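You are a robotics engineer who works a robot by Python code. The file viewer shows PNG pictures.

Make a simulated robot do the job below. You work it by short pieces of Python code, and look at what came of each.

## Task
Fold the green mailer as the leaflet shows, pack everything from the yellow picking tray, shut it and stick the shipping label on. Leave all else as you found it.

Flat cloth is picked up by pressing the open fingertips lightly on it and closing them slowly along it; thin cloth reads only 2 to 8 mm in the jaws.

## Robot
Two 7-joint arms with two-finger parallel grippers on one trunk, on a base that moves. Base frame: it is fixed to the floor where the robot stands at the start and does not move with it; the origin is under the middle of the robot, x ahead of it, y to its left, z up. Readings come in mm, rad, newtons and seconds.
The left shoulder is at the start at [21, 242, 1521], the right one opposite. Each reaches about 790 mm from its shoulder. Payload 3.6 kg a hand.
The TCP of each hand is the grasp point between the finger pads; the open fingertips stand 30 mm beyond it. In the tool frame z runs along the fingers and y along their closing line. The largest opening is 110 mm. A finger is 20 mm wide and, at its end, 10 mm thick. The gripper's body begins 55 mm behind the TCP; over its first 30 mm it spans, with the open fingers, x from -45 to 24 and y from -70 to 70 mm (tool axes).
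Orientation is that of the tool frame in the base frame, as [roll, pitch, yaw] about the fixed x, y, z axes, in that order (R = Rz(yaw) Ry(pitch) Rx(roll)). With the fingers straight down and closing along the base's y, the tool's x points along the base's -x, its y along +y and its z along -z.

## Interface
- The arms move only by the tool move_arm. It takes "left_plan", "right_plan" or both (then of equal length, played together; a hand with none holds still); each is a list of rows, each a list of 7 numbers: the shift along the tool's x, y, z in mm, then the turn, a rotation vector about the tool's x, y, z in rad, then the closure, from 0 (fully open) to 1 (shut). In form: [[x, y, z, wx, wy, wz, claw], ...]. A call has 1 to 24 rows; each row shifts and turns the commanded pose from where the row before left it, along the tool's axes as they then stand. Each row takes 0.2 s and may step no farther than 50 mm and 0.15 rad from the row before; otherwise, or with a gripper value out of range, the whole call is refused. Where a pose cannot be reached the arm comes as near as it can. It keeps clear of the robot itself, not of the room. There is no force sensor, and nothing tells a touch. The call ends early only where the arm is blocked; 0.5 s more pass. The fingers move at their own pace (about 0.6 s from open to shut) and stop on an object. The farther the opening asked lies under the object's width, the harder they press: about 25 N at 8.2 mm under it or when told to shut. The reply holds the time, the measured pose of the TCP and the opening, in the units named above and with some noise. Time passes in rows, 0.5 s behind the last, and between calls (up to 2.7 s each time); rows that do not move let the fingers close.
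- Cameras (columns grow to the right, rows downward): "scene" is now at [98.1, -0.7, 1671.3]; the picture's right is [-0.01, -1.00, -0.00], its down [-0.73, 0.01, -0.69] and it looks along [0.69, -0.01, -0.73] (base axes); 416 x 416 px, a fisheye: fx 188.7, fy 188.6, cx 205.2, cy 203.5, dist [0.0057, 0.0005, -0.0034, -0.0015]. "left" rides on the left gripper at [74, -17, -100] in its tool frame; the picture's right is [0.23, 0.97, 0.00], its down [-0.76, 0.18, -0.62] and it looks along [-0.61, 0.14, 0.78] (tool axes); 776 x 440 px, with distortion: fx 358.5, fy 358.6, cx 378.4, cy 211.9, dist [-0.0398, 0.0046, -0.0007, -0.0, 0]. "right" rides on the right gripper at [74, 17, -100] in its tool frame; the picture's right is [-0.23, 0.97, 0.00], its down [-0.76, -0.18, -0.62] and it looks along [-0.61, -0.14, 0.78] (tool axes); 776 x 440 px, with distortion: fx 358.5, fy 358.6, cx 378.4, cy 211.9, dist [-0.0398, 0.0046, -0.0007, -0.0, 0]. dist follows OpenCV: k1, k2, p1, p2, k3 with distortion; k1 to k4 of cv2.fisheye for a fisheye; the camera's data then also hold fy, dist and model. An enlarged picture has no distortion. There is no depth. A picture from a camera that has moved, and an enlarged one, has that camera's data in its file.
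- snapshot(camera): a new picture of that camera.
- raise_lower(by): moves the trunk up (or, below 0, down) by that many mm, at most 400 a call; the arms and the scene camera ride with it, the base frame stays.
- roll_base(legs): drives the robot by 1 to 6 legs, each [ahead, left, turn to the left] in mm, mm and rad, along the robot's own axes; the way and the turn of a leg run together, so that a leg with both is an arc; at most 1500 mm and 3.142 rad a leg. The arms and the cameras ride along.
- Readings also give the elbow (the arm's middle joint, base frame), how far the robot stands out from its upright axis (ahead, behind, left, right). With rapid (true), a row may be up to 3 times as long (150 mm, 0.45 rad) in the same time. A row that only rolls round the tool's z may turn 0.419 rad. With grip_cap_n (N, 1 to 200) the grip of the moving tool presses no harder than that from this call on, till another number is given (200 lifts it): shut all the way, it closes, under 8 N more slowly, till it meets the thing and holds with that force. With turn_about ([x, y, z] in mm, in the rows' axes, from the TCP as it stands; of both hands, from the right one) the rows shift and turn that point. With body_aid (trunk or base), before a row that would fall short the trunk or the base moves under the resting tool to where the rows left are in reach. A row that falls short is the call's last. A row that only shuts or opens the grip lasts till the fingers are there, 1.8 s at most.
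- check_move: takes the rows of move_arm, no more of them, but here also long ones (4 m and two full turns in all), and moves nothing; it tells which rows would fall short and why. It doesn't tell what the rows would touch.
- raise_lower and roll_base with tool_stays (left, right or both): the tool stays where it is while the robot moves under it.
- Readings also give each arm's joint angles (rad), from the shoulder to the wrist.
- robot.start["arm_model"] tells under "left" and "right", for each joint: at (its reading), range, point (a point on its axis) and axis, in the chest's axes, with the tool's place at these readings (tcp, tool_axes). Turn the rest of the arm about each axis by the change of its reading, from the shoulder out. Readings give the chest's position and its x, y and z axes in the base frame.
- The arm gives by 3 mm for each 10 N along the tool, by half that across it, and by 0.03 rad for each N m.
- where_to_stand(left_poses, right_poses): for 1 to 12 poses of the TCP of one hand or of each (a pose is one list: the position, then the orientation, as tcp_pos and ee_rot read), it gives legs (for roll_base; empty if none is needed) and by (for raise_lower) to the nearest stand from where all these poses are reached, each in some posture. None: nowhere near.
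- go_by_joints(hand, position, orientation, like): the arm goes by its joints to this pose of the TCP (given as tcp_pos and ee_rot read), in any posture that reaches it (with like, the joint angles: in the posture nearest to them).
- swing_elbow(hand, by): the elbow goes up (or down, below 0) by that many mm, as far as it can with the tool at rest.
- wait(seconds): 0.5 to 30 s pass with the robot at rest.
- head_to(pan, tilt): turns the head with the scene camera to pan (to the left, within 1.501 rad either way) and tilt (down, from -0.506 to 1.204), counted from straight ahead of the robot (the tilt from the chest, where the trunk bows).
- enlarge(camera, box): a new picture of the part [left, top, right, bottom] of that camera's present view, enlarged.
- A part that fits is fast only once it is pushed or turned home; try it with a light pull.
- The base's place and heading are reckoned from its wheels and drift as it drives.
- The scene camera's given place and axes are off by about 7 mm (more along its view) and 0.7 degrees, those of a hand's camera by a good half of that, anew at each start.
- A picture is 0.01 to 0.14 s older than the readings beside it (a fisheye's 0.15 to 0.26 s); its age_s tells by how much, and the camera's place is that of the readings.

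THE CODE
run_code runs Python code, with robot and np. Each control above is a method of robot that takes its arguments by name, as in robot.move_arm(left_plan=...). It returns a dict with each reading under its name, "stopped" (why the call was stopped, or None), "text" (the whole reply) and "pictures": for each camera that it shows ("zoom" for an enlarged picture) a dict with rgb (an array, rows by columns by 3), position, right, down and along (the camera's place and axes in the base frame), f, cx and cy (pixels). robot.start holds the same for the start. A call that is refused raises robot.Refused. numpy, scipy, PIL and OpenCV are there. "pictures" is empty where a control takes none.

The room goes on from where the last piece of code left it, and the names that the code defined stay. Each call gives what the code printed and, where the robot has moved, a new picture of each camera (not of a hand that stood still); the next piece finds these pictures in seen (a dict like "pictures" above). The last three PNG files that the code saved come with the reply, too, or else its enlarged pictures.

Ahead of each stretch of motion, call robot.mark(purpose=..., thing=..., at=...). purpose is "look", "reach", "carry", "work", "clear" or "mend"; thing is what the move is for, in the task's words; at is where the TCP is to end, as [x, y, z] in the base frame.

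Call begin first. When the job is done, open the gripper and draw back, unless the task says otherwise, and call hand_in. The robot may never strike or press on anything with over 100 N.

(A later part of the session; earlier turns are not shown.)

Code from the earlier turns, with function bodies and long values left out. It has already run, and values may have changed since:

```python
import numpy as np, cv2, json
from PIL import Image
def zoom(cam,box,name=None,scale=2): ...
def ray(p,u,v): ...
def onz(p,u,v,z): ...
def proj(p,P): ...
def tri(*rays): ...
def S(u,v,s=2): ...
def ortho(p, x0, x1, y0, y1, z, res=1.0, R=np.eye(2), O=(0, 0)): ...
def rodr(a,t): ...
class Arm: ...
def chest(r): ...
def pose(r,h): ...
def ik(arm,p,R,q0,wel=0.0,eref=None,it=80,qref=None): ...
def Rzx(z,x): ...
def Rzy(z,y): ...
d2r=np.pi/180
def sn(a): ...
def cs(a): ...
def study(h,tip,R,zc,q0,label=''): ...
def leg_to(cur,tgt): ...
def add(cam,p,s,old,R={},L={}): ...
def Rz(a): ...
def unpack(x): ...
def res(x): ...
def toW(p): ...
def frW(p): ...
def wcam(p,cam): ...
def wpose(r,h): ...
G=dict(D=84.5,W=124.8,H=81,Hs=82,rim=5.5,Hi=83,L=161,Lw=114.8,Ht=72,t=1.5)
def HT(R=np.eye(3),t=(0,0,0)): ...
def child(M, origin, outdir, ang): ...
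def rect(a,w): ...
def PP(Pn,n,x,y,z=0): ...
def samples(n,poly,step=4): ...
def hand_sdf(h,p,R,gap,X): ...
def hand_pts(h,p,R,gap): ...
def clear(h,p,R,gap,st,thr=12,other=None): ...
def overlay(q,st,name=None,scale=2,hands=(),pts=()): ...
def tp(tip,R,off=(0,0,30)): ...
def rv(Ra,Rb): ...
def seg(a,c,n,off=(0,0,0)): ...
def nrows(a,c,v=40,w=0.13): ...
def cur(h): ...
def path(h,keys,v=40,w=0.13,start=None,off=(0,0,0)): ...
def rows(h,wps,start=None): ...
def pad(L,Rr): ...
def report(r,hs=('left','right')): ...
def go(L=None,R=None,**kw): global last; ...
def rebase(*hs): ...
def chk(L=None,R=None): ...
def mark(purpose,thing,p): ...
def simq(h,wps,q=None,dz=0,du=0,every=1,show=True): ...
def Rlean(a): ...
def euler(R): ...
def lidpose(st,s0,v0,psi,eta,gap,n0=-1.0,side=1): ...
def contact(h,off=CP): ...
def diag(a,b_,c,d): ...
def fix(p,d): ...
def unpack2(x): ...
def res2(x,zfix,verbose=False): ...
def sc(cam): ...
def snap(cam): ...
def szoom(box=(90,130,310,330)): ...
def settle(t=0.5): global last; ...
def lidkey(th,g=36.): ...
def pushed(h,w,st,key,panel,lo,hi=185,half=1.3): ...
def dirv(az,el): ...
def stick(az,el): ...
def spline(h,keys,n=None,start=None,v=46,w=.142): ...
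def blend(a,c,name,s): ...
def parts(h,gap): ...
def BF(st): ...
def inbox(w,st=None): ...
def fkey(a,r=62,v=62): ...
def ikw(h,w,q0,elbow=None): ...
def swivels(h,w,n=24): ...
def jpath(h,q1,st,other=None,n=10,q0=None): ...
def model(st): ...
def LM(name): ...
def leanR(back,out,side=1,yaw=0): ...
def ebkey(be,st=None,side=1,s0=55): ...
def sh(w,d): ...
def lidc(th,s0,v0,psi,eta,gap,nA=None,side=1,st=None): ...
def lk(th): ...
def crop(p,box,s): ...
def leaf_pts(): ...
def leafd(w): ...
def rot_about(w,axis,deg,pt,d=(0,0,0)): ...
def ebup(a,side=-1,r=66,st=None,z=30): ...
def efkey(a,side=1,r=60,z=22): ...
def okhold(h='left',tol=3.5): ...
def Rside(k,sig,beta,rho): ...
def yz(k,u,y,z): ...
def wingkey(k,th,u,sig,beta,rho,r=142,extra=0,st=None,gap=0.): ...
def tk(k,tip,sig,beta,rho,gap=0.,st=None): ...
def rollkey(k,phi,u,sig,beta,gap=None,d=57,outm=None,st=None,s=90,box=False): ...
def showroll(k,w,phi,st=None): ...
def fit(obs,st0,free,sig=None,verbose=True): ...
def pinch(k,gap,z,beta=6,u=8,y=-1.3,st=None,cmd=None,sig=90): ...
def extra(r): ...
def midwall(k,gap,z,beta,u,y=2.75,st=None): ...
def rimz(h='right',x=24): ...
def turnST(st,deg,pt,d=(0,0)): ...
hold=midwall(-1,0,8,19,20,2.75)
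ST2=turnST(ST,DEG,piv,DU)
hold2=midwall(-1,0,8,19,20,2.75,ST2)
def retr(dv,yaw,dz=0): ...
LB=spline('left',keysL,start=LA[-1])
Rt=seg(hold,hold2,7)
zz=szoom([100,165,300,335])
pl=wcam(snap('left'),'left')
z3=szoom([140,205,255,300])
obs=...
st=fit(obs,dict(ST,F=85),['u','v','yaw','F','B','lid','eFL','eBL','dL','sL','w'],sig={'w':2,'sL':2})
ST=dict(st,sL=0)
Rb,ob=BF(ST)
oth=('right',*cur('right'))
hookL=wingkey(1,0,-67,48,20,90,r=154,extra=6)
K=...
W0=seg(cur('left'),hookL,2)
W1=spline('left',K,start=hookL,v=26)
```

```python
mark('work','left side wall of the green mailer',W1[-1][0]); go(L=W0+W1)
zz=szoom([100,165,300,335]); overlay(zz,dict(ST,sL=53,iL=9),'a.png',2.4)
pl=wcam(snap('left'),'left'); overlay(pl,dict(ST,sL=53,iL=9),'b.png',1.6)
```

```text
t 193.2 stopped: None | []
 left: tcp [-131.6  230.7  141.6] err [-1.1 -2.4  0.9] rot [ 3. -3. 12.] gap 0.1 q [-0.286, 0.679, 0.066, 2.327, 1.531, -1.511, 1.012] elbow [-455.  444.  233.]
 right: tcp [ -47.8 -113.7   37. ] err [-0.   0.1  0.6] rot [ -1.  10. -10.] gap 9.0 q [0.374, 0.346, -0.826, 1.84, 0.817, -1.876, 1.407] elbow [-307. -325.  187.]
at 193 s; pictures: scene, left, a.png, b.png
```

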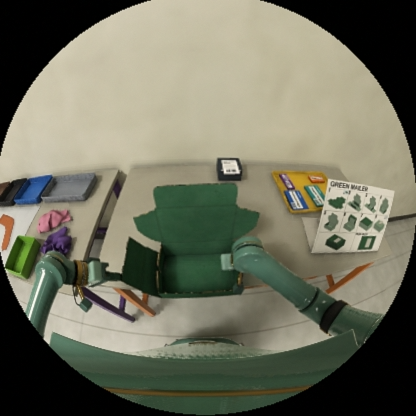

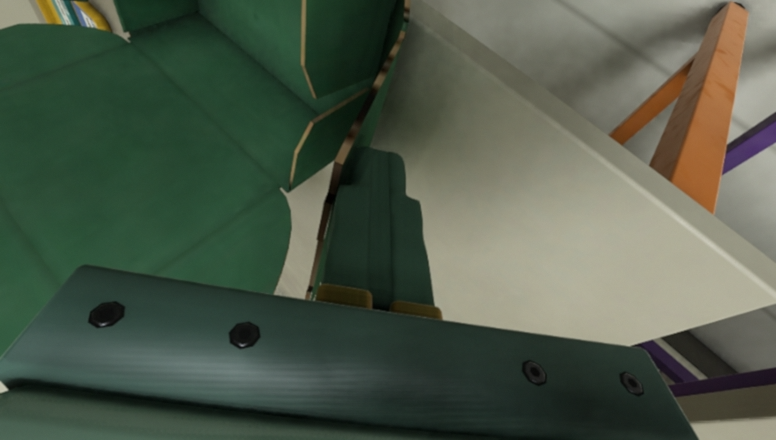

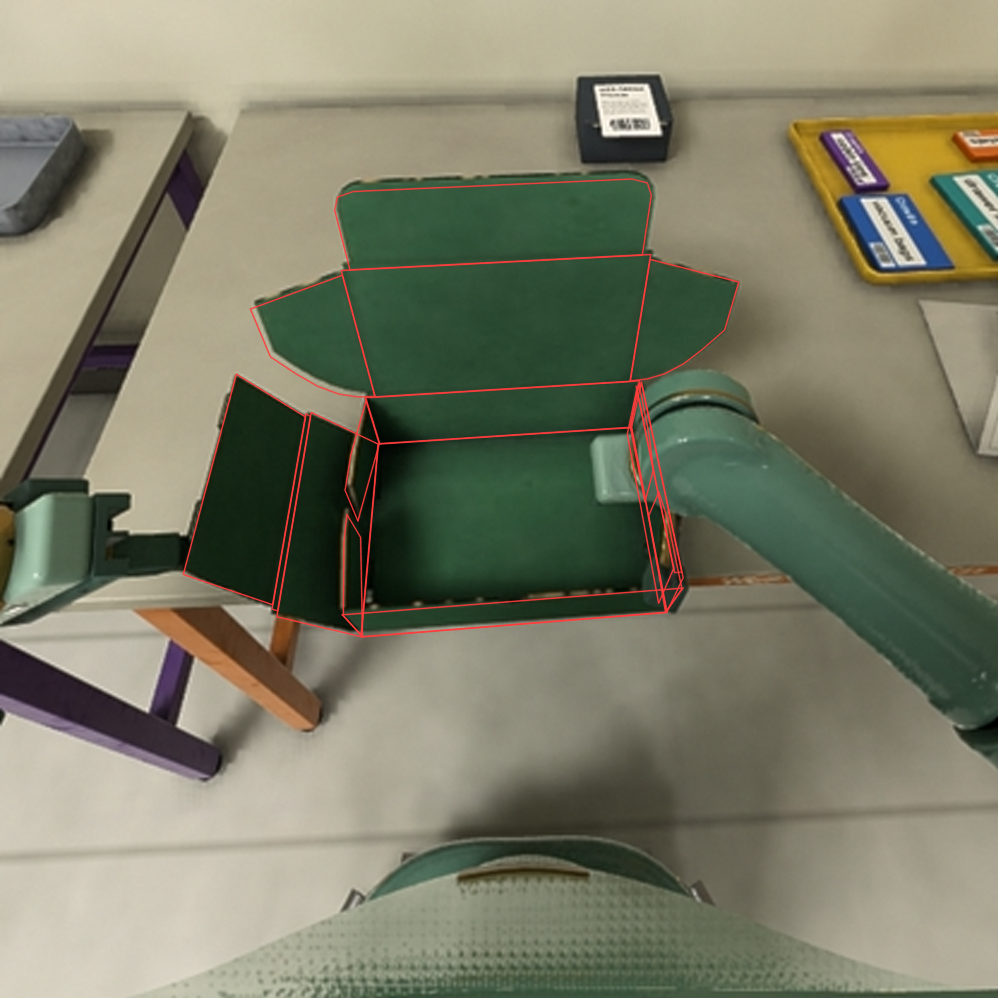

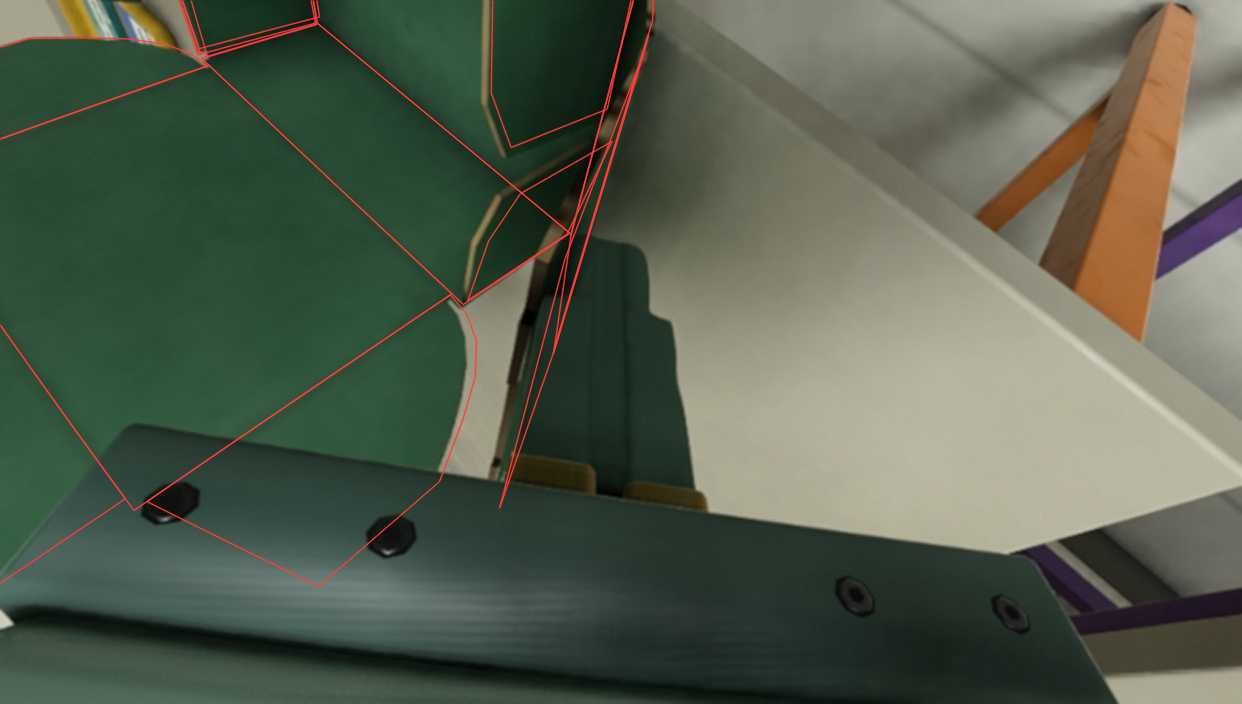

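```python
K2=[wingkey(1,*a) for a in((68,-36,57,16,90,144),(79,-16,63,15,90,144),(88,4,67,15,90,144),(93,12,68,15,90,144))]
W2=spline('left',K2,v=24); print(len(W2))
for w in W2: print((w[0]+30*w[1][:,2]).round(0),clear('left',*w,dict(ST,sL=100),thr=16,other=oth))
go(L=W2)
zz=szoom([140,205,255,300]); overlay(zz,dict(ST,sL=88,iL=10,eFL=89,eBL=89),'a.png',2.4)
pl=wcam(snap('left'),'left'); overlay(pl,dict(ST,sL=88,iL=10,eFL=89,eBL=89),'b.png',1.6)
```

```text
5
[-112.  200.  128.] 
[-101.  184.  136.] 
[-87. 169. 141.] 
[-72. 153. 144.] 
[-59. 136. 146.] 
t 194.7 stopped: None | []
 left: tcp [-68.7 142.5 170.6] err [-1.6 -3.9 -2.2] rot [-2. -2. 13.] gap 0.1 q [0.347, 0.571, -0.506, 2.269, 1.405, -2.0, 1.649] elbow [-302.  398.  214.]
 right: tcp [ -47.9 -113.8   37.1] err [-0.1  0.   0.7] rot [-5.  8. -9.] gap 9.0 q [0.374, 0.346, -0.826, 1.843, 0.819, -1.881, 1.405] elbow [-304. -326.  186.]
at 195 s; pictures: scene, left, a.png, b.png
```

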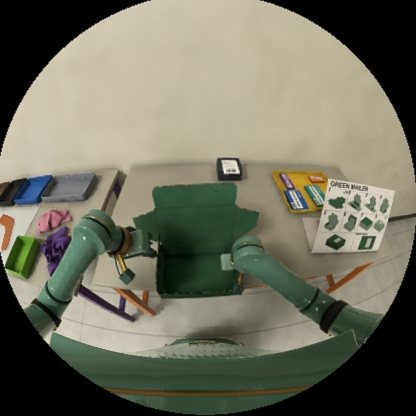

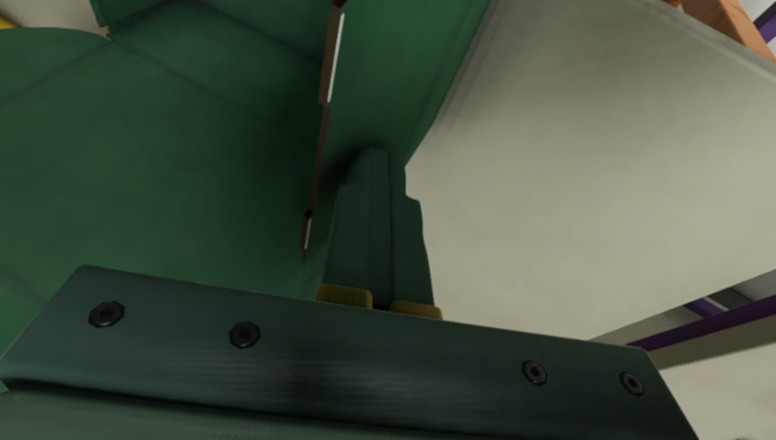

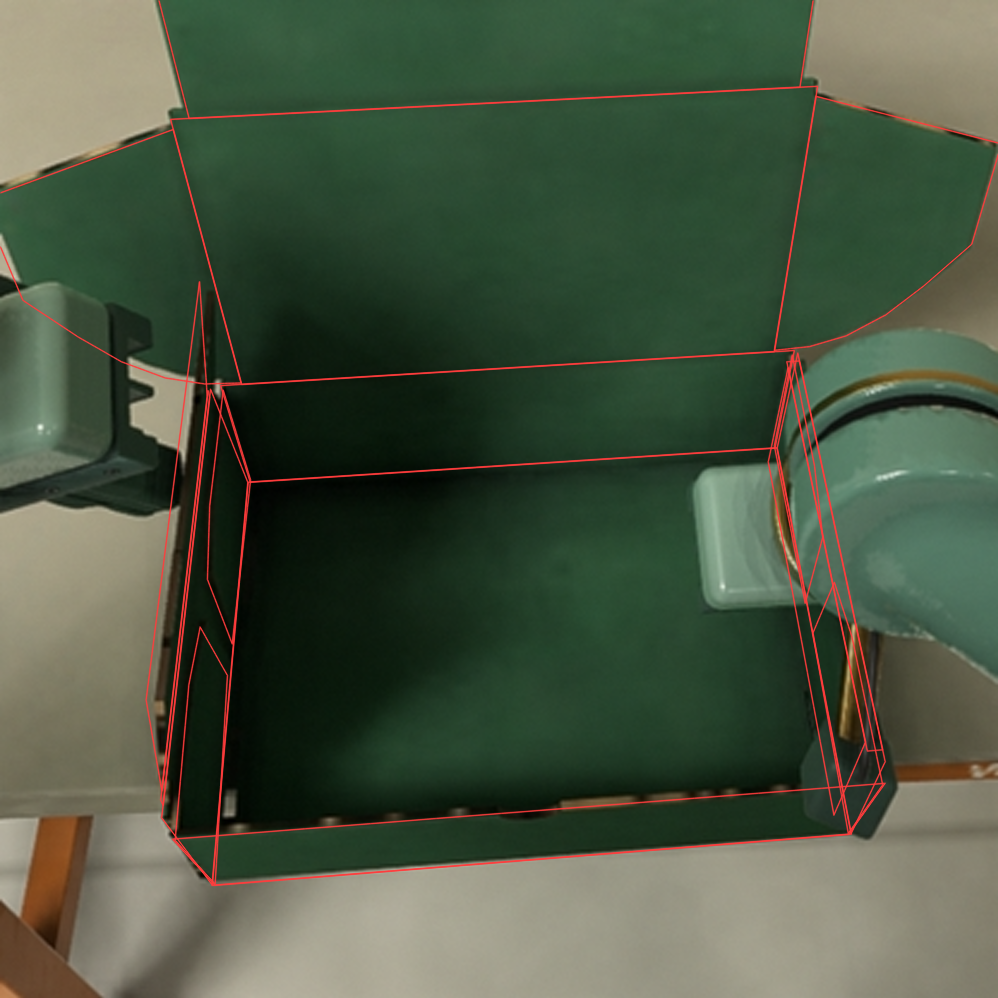

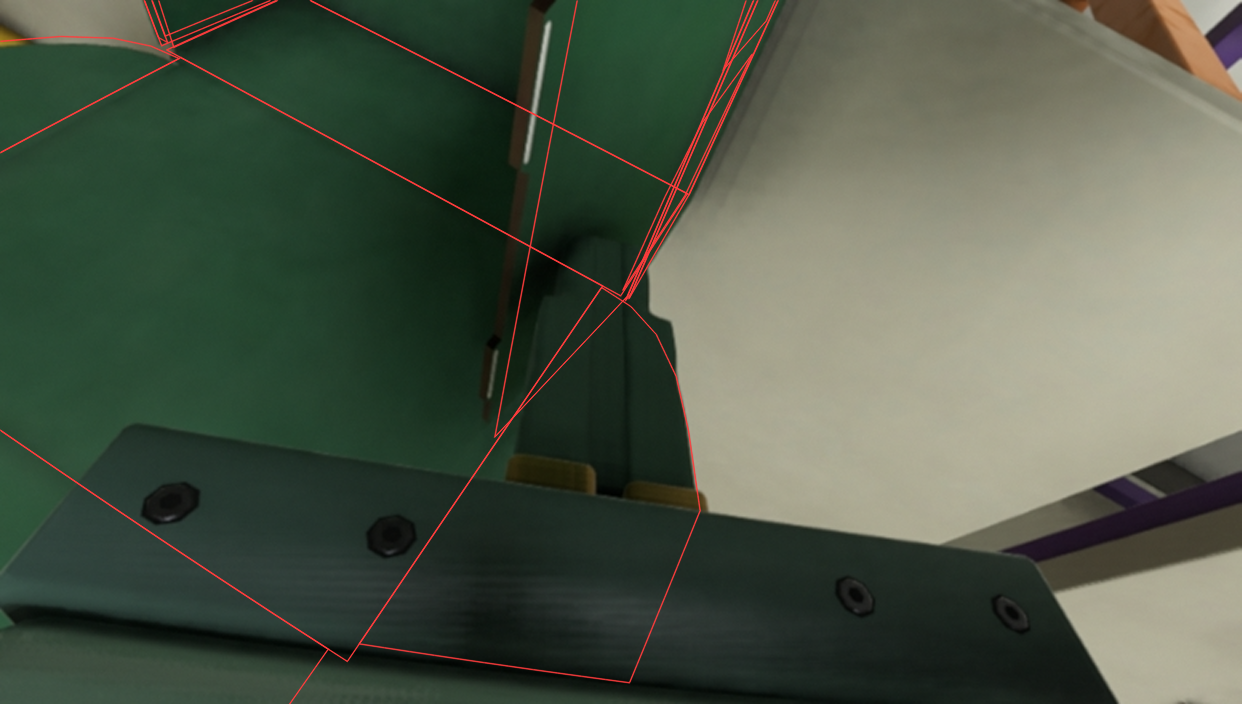

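```python
ST.update(sL=90,iL=0,eFL=90,eBL=90); BL=np.array([1.2,3,1.])
RA=[(ph,rollkey(1,ph,14,sg,15,gap=g)) for ph,sg,g in((27,68,20),(39,68,35),(51,68,50),(63,68,65),(75,68,74),(86,69,74))]
RB=[(ph,rollkey(1,ph,u_,sg,b_,outm=m,d=d_)) for ph,sg,m,d_,b_,u_ in((97,70,5,56,15,14),(109,73,2,57,14,14),(121,77,1,60,12,13),(133,81,.7,64,10,12),(144,86,.5,68,8,10),(153,90,.3,72,6,8))]
for ph,w in RA+RB: showroll(1,w,ph)
simq('left',[w for _,w in RA+RB]+[pinch(1,8,12)],every=3)
mark('work','left inner wall of the green mailer',RA[-1][1][0]); go(L=[sh(w,BL) for _,w in RA])
zz=szoom([140,205,255,300]); overlay(zz,dict(ST,iL=86),'a.png',2.4)
pl=wcam(snap('left'),'left'); overlay(pl,dict(ST,iL=86),'b.png',1.6)
```

```text
27 gap 20 inner pad y 17 z 141 outer y -2 z 133 | tip-/iL:1
39 gap 35 inner pad y 29 z 135 outer y -4 z 122 | tip-/iL:1
51 gap 50 inner pad y 39 z 126 outer y -7 z 107 | tip-/iL:1
63 gap 65 inner pad y 47 z 116 outer y -13 z 91 | tip-/iL:1
75 gap 74 inner pad y 53 z 105 outer y -16 z 77 | tip-/iL:1
86 gap 74 inner pad y 56 z 94 outer y -13 z 68 | tip-/iL:1
97 gap 66 inner pad y 56 z 84 outer y -6 z 62 | tip-/iL:1 tip+/sL:6 tip+/eBL:7
109 gap 61 inner pad y 55 z 72 outer y -3 z 54 | tip-/iL:2 tip+/sL:3 tip+/eBL:4
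121 gap 58 inner pad y 54 z 59 outer y -2 z 46 | tip-/iL:2 tip+/sL:2 tip+/eBL:4 fin+/sL:8
133 gap 54 inner pad y 51 z 46 outer y -2 z 37 | tip+/sL:2 tip-/iL:2 tip+/eBL:3 fin+/sL:6 fin+/eBL:8
144 gap 47 inner pad y 45 z 33 outer y -2 z 30 | tip+/sL:2 tip-/iL:2 tip+/eBL:3 fin+/sL:4 fin+/eBL:5 fin+/rL:6 fin+/eFL:8 tip+/eFL:9
153 gap 40 inner pad y 38 z 23 outer y -2 z 23 | fin+/sL:2 fin+/rL:2 tip+/sL:2 tip-/iL:2 tip+/eBL:3 fin+/eBL:3 fin+/eFL:6 tip+/eFL:7 fin+/iL:7
0 [0.35, 0.54, -0.53, 2.23, 1.38, -1.99, 1.62] elbow [-298.  391.  211.] wrist [-116.  202.  334.] 
3 [0.29, 0.49, -0.54, 2.16, 1.24, -1.89, 1.51] elbow [-314.  378.  198.] wrist [-116.  193.  301.] 
6 [0.26, 0.45, -0.58, 2.09, 1.13, -1.84, 1.45] elbow [-321.  365.  190.] wrist [-115.  178.  273.] 
9 [0.35, 0.37, -0.69, 1.95, 1.13, -2.05, 1.56] elbow [-297.  338.  188.] wrist [-97. 140. 256.] 
12 [0.38, 0.35, -0.74, 1.84, 1.14, -2.16, 1.6] elbow [-289.  331.  189.] wrist [-86. 128. 231.] 
t 196.4 stopped: None | []
 left: tcp [-63.5 119.2 109.7] err [-0.5 -5.1  0.4] rot [-9. -2. 11.] gap 74.6 q [0.26, 0.464, -0.557, 2.115, 1.155, -1.831, 1.459] elbow [-324.  371.  192.]
 right: tcp [ -48.2 -113.7   37. ] err [-0.4  0.1  0.6] rot [-2. 11. -6.] gap 9.0 q [0.374, 0.347, -0.829, 1.838, 0.819, -1.874, 1.4] elbow [-308. -326.  186.]
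at 196 s; pictures: scene, left, a.png, b.png
```

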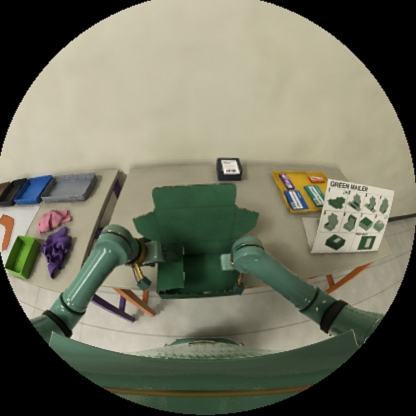

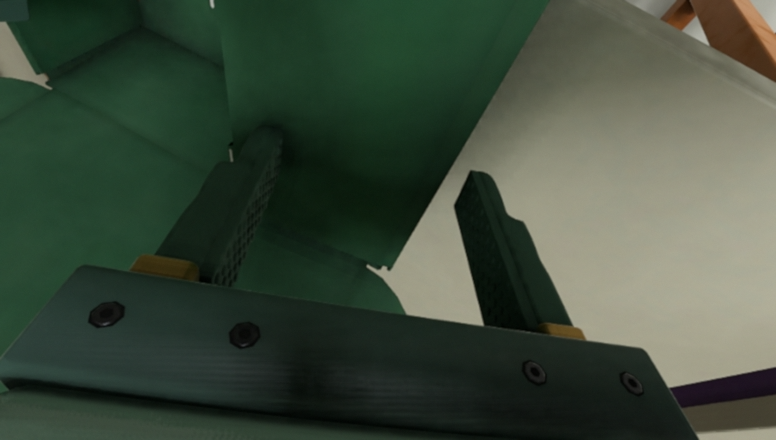

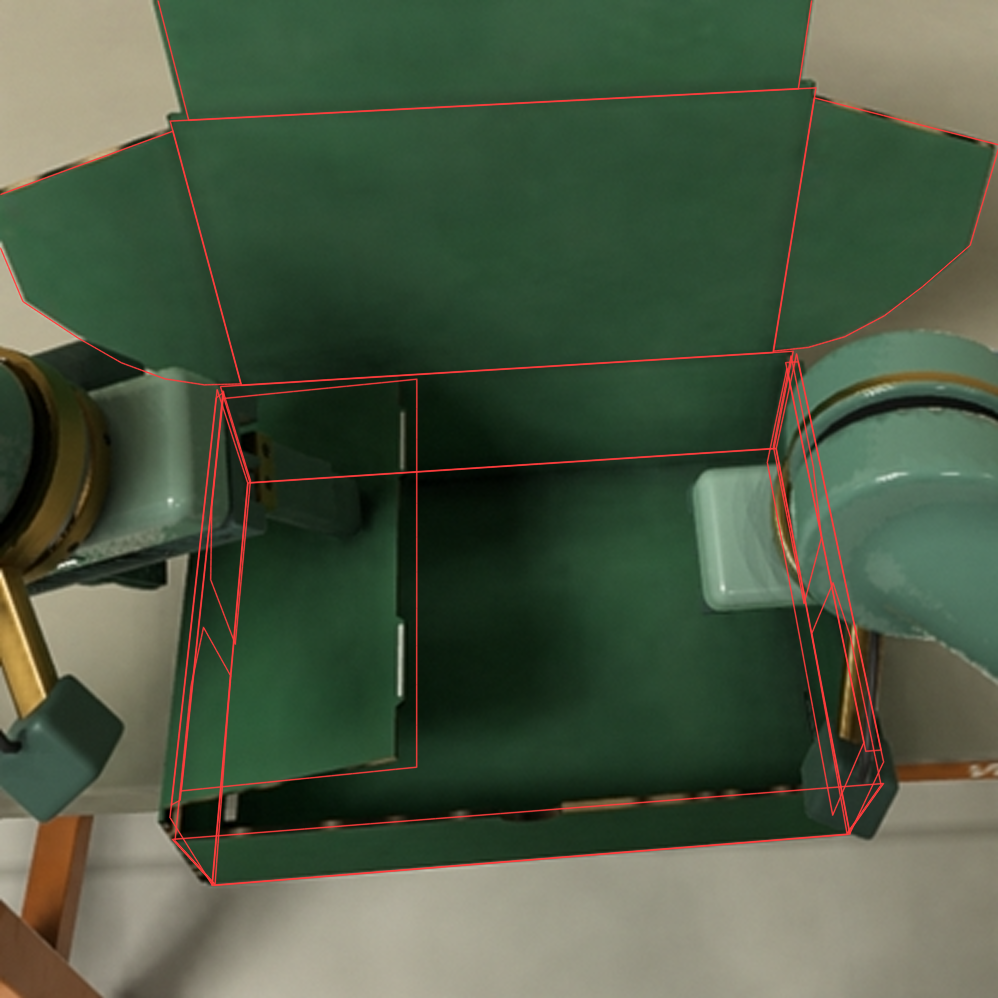

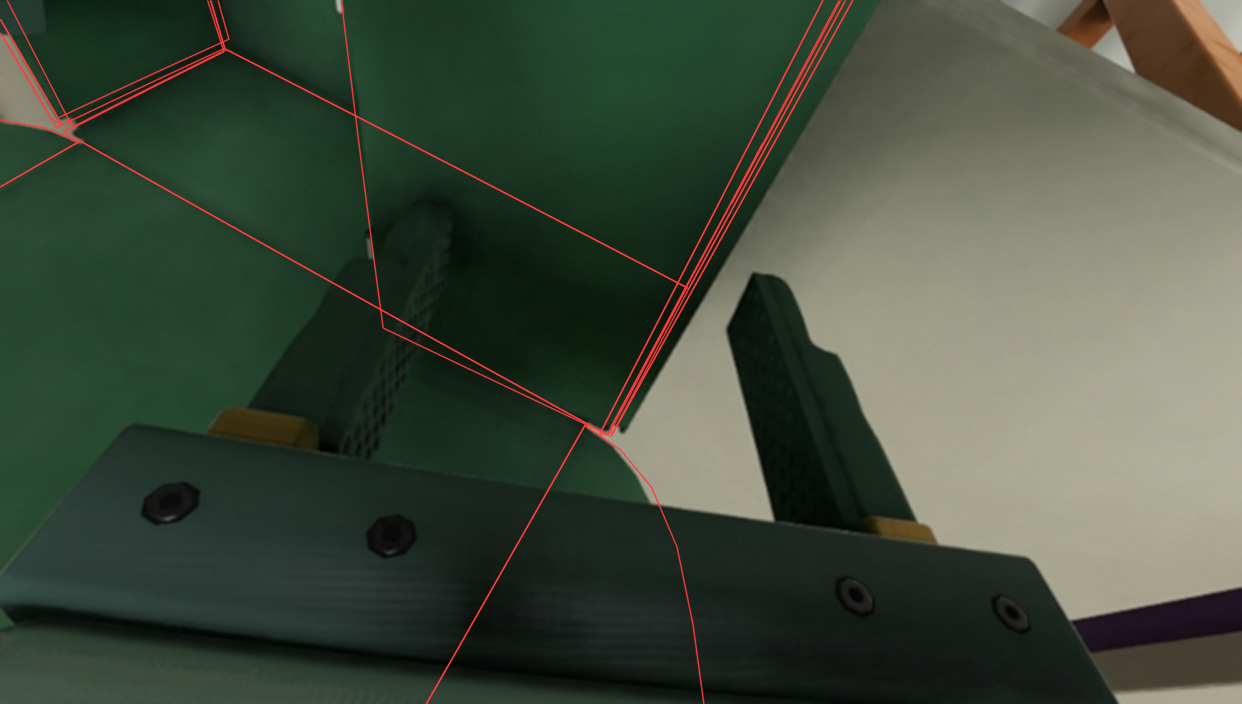

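```python
BL=np.array([0.8,5.8,0.])
RB=[(ph,rollkey(1,ph,u_,sg,b_,outm=m,d=d_)) for ph,sg,m,d_,b_,u_ in((97,70,5,56,15,14),(109,73,2,56,14,14),(121,77,1,58,12,13),(133,81,.7,62,10,12),(144,86,.5,66,8,10),(153,90,.3,70,6,8))]
D2=[pinch(1,37,16,6,8,-1.6),pinch(1,35,11,6,8,-1.6)]
mark('work','left inner wall of the green mailer',D2[-1][0]); go(L=[sh(w,BL) for _,w in RB]+[sh(w,BL) for w in D2])
zz=szoom([140,205,255,300]); overlay(zz,dict(ST,iL=160,rL=90),'a.png',2.4)
pl=wcam(snap('left'),'left'); overlay(pl,dict(ST,iL=160,rL=90),'b.png',1.6)
```

```text
t 198.3 stopped: None | []
 left: tcp [-62.5 119.7  41.1] err [ 2.1 -2.2  0.3] rot [-9. -8. 16.] gap 35.6 q [0.386, 0.325, -0.75, 1.82, 1.117, -2.147, 1.607] elbow [-286.  322.  189.]
 right: tcp [ -48.1 -113.8   37.1] err [-0.3  0.   0.7] rot [-3.  7. -1.] gap 9.0 q [0.374, 0.347, -0.829, 1.84, 0.817, -1.873, 1.4] elbow [-308. -326.  186.]
at 198 s; pictures: scene, left, a.png, b.png
```

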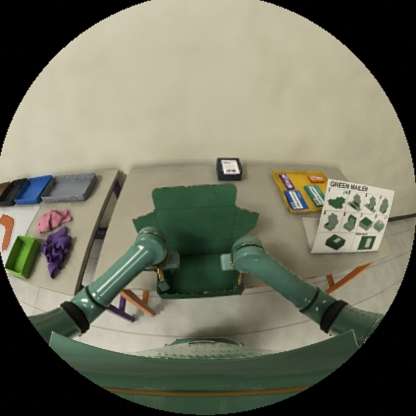

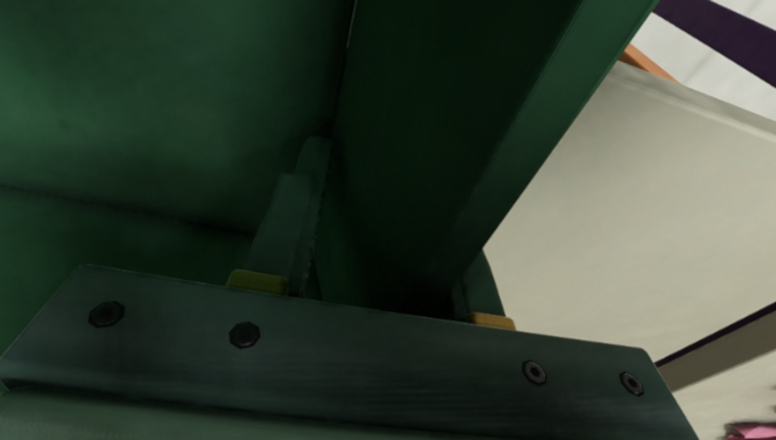

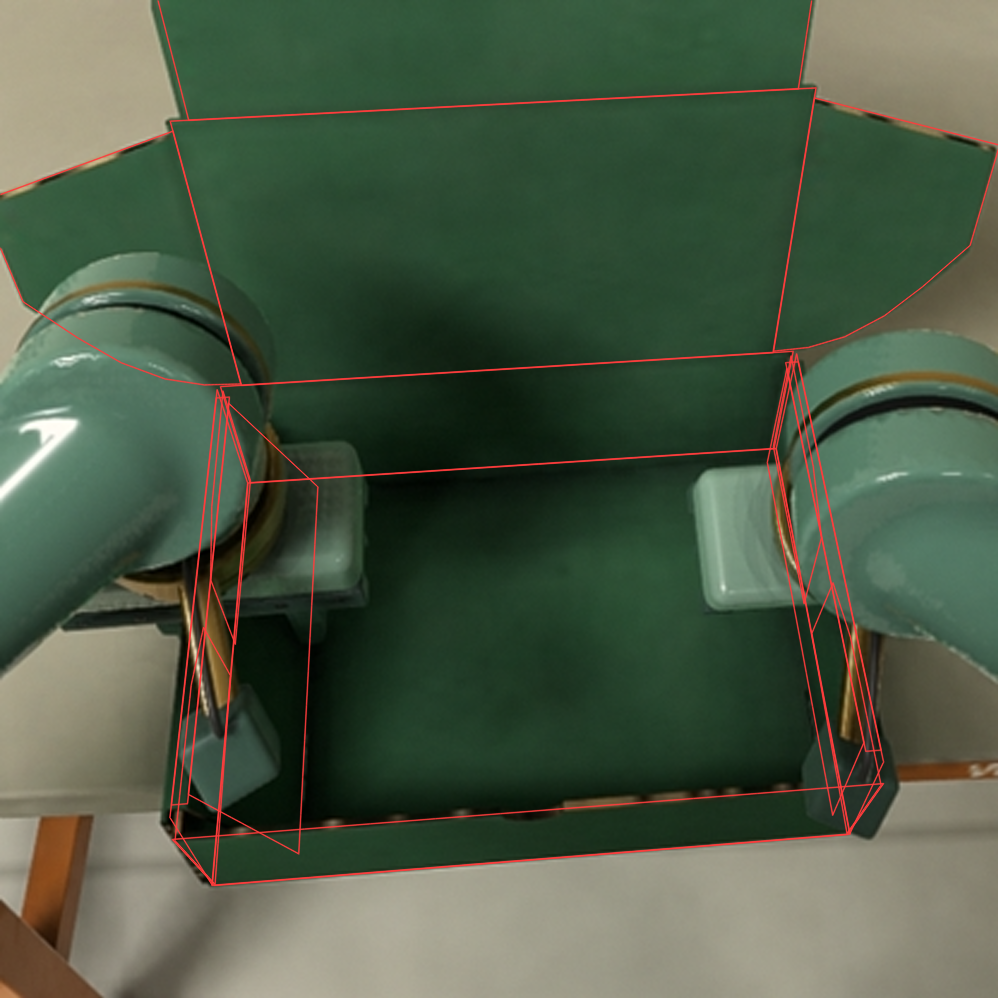

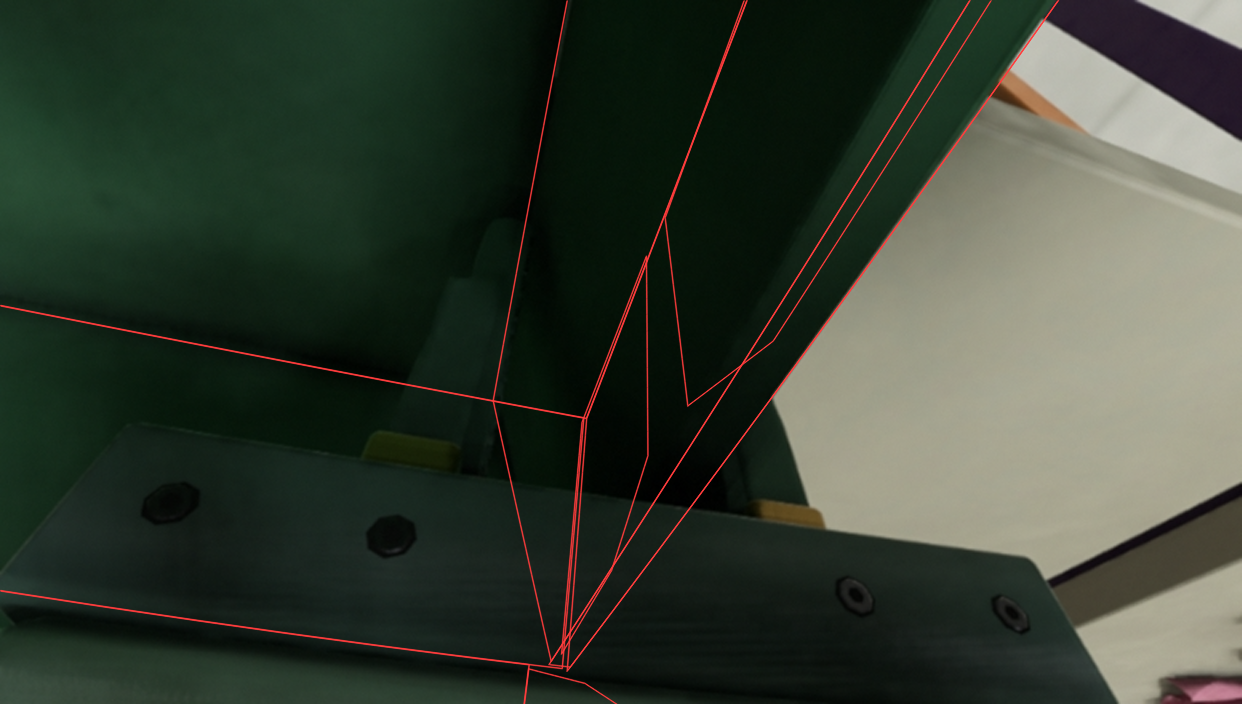

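```python
BL=np.array([-1,3.,0.])
S1=[sh(pinch(1,g_,z_,6,8,-1.6,cmd=c_),BL) for g_,z_,c_ in((32,11.3,28),(27,12,19),(22,13,10),(18,14,0),(14,14.5,0),(13,14.5,0))]
r=go(L=S1); print(extra(r))
y1=wcam(zoom('left',[240,0,560,300]),'left'); im=overlay(y1,None,None,1.6); Image.fromarray(np.clip((im/255.)**.6*255,0,255).astype(np.uint8)).save('a.png')
```

```text
t 199.8 stopped: None | []
 left: tcp [-66.8 130.1  42.9] err [-0.   0.1 -1.4] rot [ 1. -9. 15.] gap 8.9 q [0.374, 0.349, -0.74, 1.848, 1.129, -2.161, 1.614] elbow [-288.  331.  188.]
 right: tcp [ -48.8 -114.9   37.8] err [-1.  -1.1  1.4] rot [-6.  6.  3.] gap 9.0 q [0.374, 0.351, -0.831, 1.841, 0.817, -1.871, 1.395] elbow [-307. -331.  186.]
['time_s: 199.8']
at 200 s; pictures: scene, left, a.png
```

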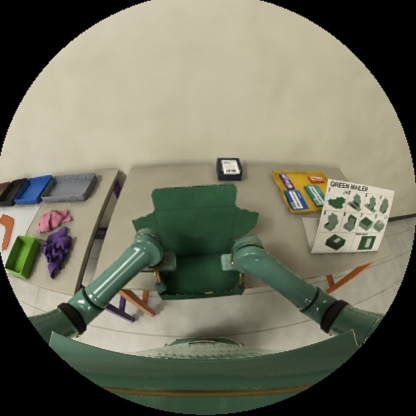

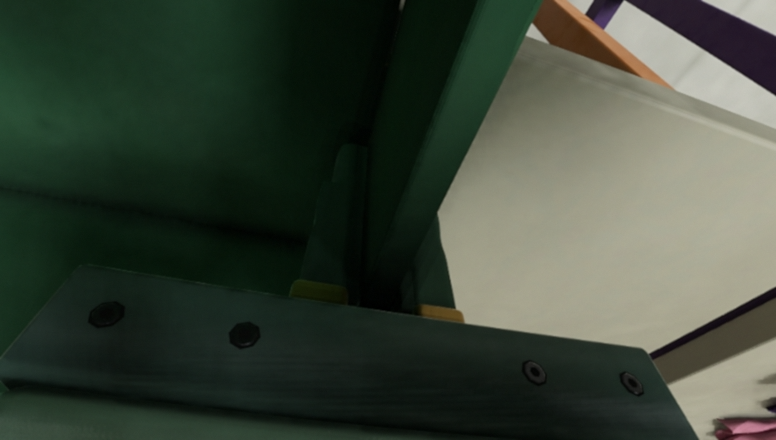

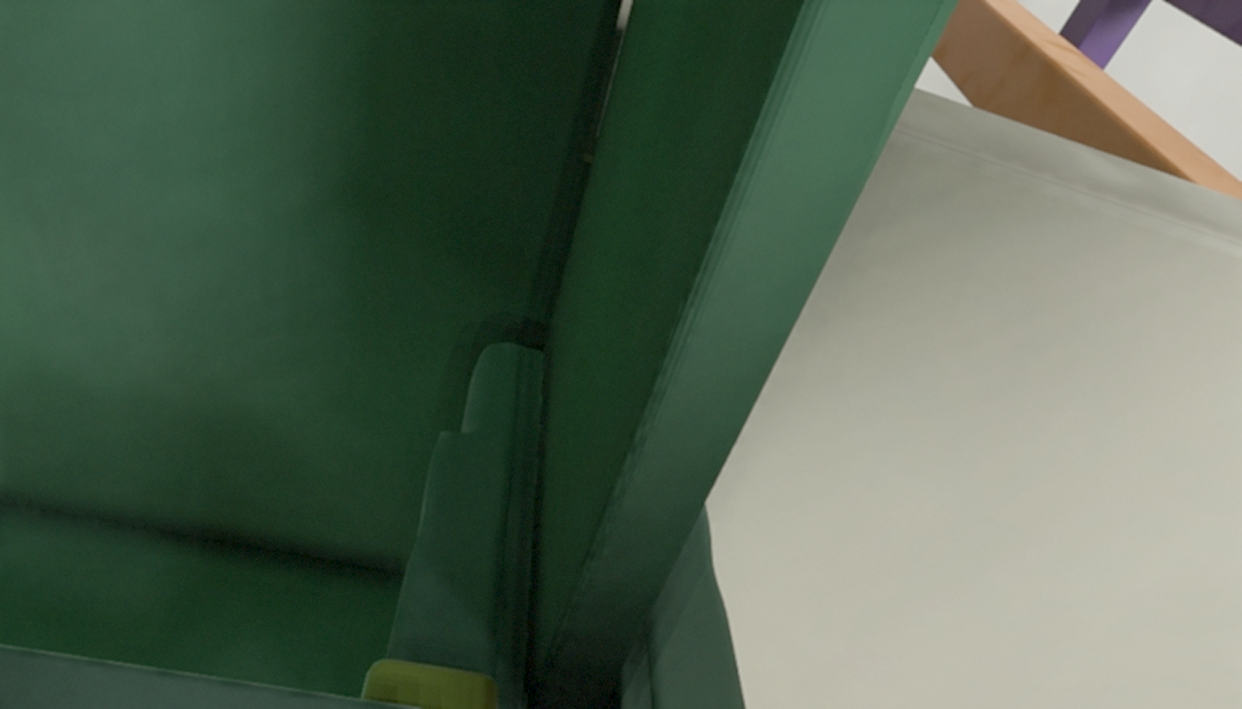

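```python
Rb,ob=BF(ST); t=Rb.T@(contact('left',(0,0,30))-ob); print('left tip',t.round(1),'y',G['W']-t[1]); Yl=G['W']-t[1]
BL=np.array([0,0.3,0.])
P2=[sh(midwall(1,0,z_,6,8,Yl),BL) for z_ in(11,8,6.5)]
r=go(L=P2,grip_cap_n=5)
P3=[sh(midwall(1,15,z_,b_,u_,Yl-.6),BL) for z_,b_,u_ in((10,7,9),(12,13,14),(11,19,20),(7,19,20),(4,19,20),(4,19,20))]
r=go(L=P3,grip_cap_n=200); print(extra(r)); print('body edge',rimz('left'))
y1=wcam(zoom('left',[240,0,560,300]),'left'); im=overlay(y1,None,None,1.6); Image.fromarray(np.clip((im/255.)**.6*255,0,255).astype(np.uint8)).save('a.png')
zt=szoom([262,160,342,222]); overlay(zt,None,'b.png',2.4)
```

```text
left tip [  7.4 122.5  13.1] y 1.7002669258841792
t 200.7 stopped: None | []
 left: tcp [-64.7 129.1  39.5] err [ 1.2 -1.4  3.2] rot [  3. -10.  13.] gap 9.4 q [0.375, 0.347, -0.745, 1.829, 1.11, -2.135, 1.592] elbow [-290.  329.  187.]
 right: tcp [ -49.3 -115.1   37.5] err [-1.5 -1.3  1.1] rot [-5. 10. -3.] gap 9.0 q [0.374, 0.347, -0.829, 1.836, 0.82, -1.876, 1.398] elbow [-305. -328.  187.]
t 201.9 stopped: None | []
 left: tcp [-58.3 128.3  36.6] err [ 2.3 -2.9  4.2] rot [-7. -3. 11.] gap 14.4 q [0.323, 0.407, -0.815, 1.911, 0.801, -1.89, 1.538] elbow [-305.  346.  188.]
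 right: tcp [ -48.9 -114.2   36.7] err [-1.1 -0.4  0.3] rot [-2.  9. -1.] gap 9.0 q [0.374, 0.347, -0.829, 1.838, 0.817, -1.873, 1.398] elbow [-305. -328.  187.]
['time_s: 201.9']
body edge [-28.3 120.2  80.7]
at 202 s; pictures: scene, left, a.png, b.png
```

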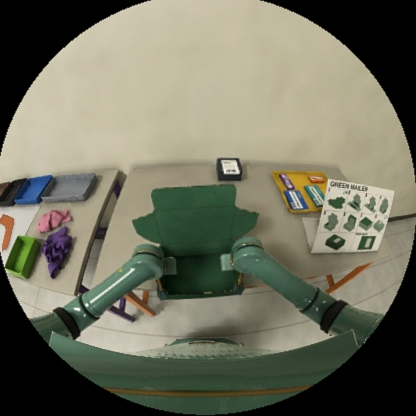

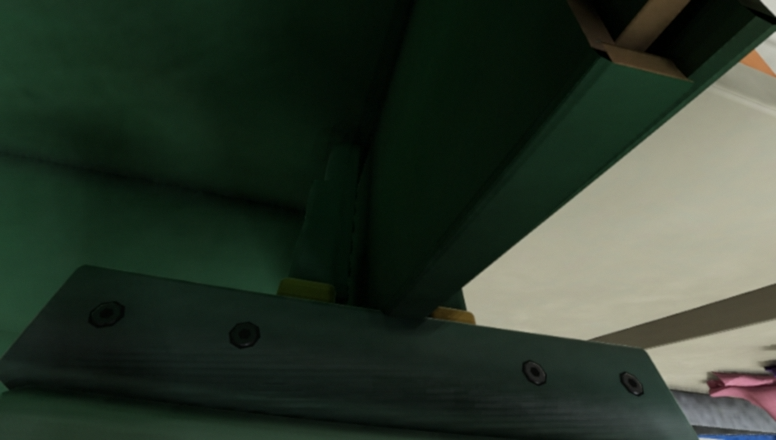

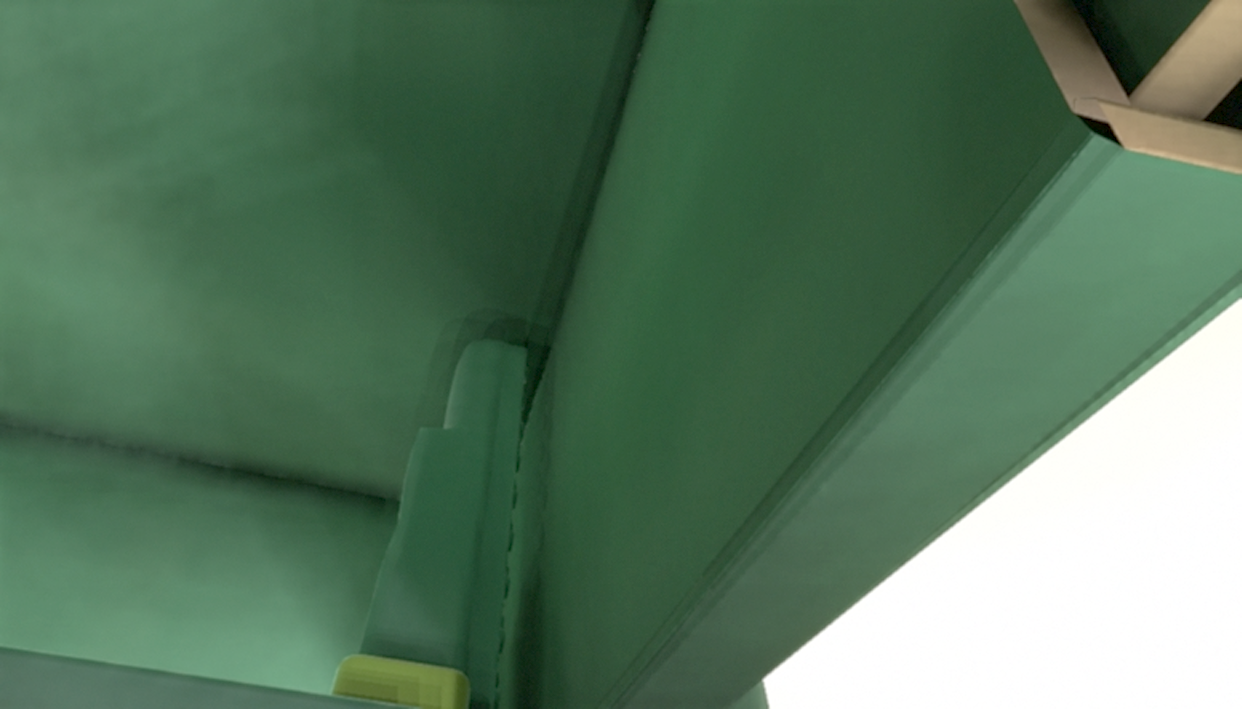

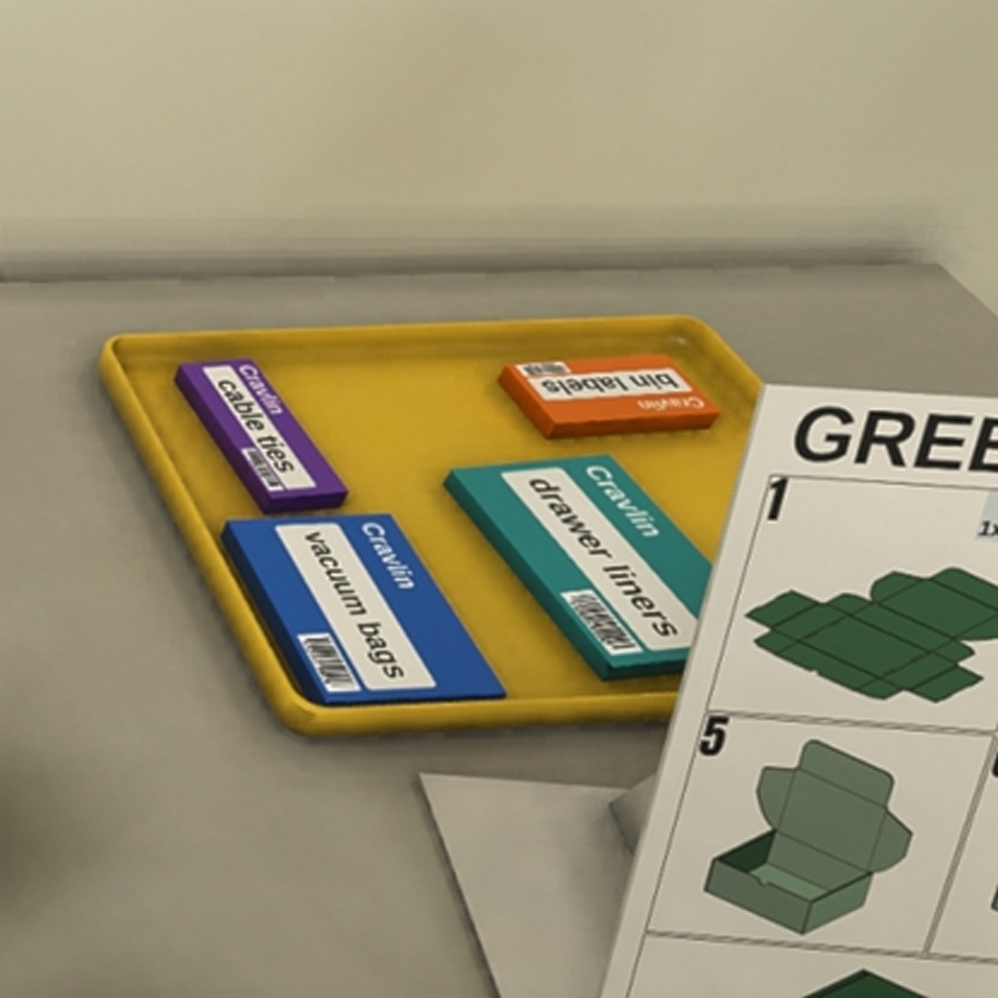

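```python
IT={'purple':[(179,365),(250,358),(347,491),(273,498)],'blue':[(228,519),(389,513),(504,697),(330,701)],'teal':[(452,467),(608,454),None,(612,667)],'orange':[(505,364),(668,355),(719,414),(554,423)]}
for n,P in IT.items():
    X=[onz(zt,*S(*p,2.4),20) for p in P if p]; print(n,np.round(X).tolist(),[round(float(np.linalg.norm(a-b))) for a,b in zip(X,X[1:]+X[:1])])
for p in((105,338),(700,316),(295,720)): print(onz(zt,*S(*p,2.4),18).round())
for a,b in(((273,498),(270,512)),((612,667),(606,681)),((554,423),(548,437))):
    B=onz(zt,*S(*b,2.4),3); hs=np.arange(3,40,.5); e=[np.linalg.norm(proj(zt,np.r_[B[:2],h])[0]-S(*a,2.4)) for h in hs]; print(B.round(),hs[np.argmin(e)],min(e))
print(zt['position'])
```

```text
purple [[465.0, -448.0, 20.0], [470.0, -492.0, 20.0], [351.0, -502.0, 20.0], [346.0, -459.0, 20.0]] [45, 120, 42, 119]
blue [[331.0, -429.0, 20.0], [332.0, -517.0, 20.0], [200.0, -517.0, 20.0], [201.0, -432.0, 20.0]] [88, 132, 85, 130]
teal [[368.0, -567.0, 20.0], [376.0, -659.0, 20.0], [218.0, -579.0, 20.0]] [92, 178, 151]
orange [[459.0, -640.0, 20.0], [464.0, -741.0, 20.0], [409.0, -741.0, 20.0], [404.0, -642.0, 20.0]] [101, 56, 98, 55]
[ 495. -413.   18.]
[ 505. -785.   18.]
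[ 191. -412.   18.]
[ 354. -466.    3.] 12.0 1.3265812659465537
[ 224. -588.    3.] 12.0 1.4177703140898932
[ 412. -651.    3.] 12.5 0.845975244056348
[-316.1    0.3  616.4]
at 202 s; pictures: none, as the robot has not moved
```

```python
print(robot.start['text'])
zb=szoom([150,300,260,380]); overlay(zb,None,'a.png',2.4)
print(onz(zt,*S(940,263,2.4),0))
s0=sc('scene') if False else None
z4=szoom([270,170,416,330]); overlay(z4,None,'b.png',2.4)
for n,g_ in (('teal',(300,-622)),('blue',(270,-478)),('orange',(440,-697)),('purple',(414,-480))):
    R=leanR(0,0,-1) if n!='orange' else Rz(90*d2r)@leanR(0,0,-1)
    p=toW(np.array([*g_,35.])); r=robot.where_to_stand(right_poses=[[*map(float,p),*map(float,euler(R))]]); print(n,r['text'])
```

```text
time_s: 0.0
left_tcp_pos: [390.5, 128.6, 1039.8]
left_ee_rot: [-3.141, 0.001, 3.141]
left_finger_gap: 109.9
left_joint angles: [0.204, -0.106, -0.239, 1.482, 0.665, -2.103, 0.969]
left_elbow: [113.3, 203.1, 1223.9]
right_tcp_pos: [380.8, -156.7, 1040.9]
right_ee_rot: [3.141, 0.0, 3.14]
right_finger_gap: 110.0
right_joint angles: [1.216, 0.49, -2.047, 1.555, -2.25, 1.114, -2.178]
right_elbow: [285.3, -369.4, 1405.8]
trunk travel left (down, up): [-634.0, 129.0]
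robot x, y, heading: [2.8, 1.8, 0.003]
stands out: [450.0, 270.0, 300.0, 442.0]
chest position: [2.9, -0.4, 1520.8]
chest axes: [[1.0, 0.0, -0.0043], [0.0, 1.0, 0.0001], [0.0043, -0.0001, 1.0]]
head pan, tilt: [-0.007, 0.813]
[ 582.3 -998.7    0. ]
teal legs: [[225.0, -300.0, 0.0]]
by: -100.0
blue legs: [[150.0, -150.0, 0.0], [0.0, 0.0, 0.262]]
by: -100.0
orange legs: [[225.0, -525.0, 0.0], [0.0, 0.0, 1.047]]
by: -100.0
purple legs: [[225.0, -300.0, 0.0], [0.0, 0.0, 0.524]]
by: -100.0
at 202 s; pictures: scene, a.png, b.png
```

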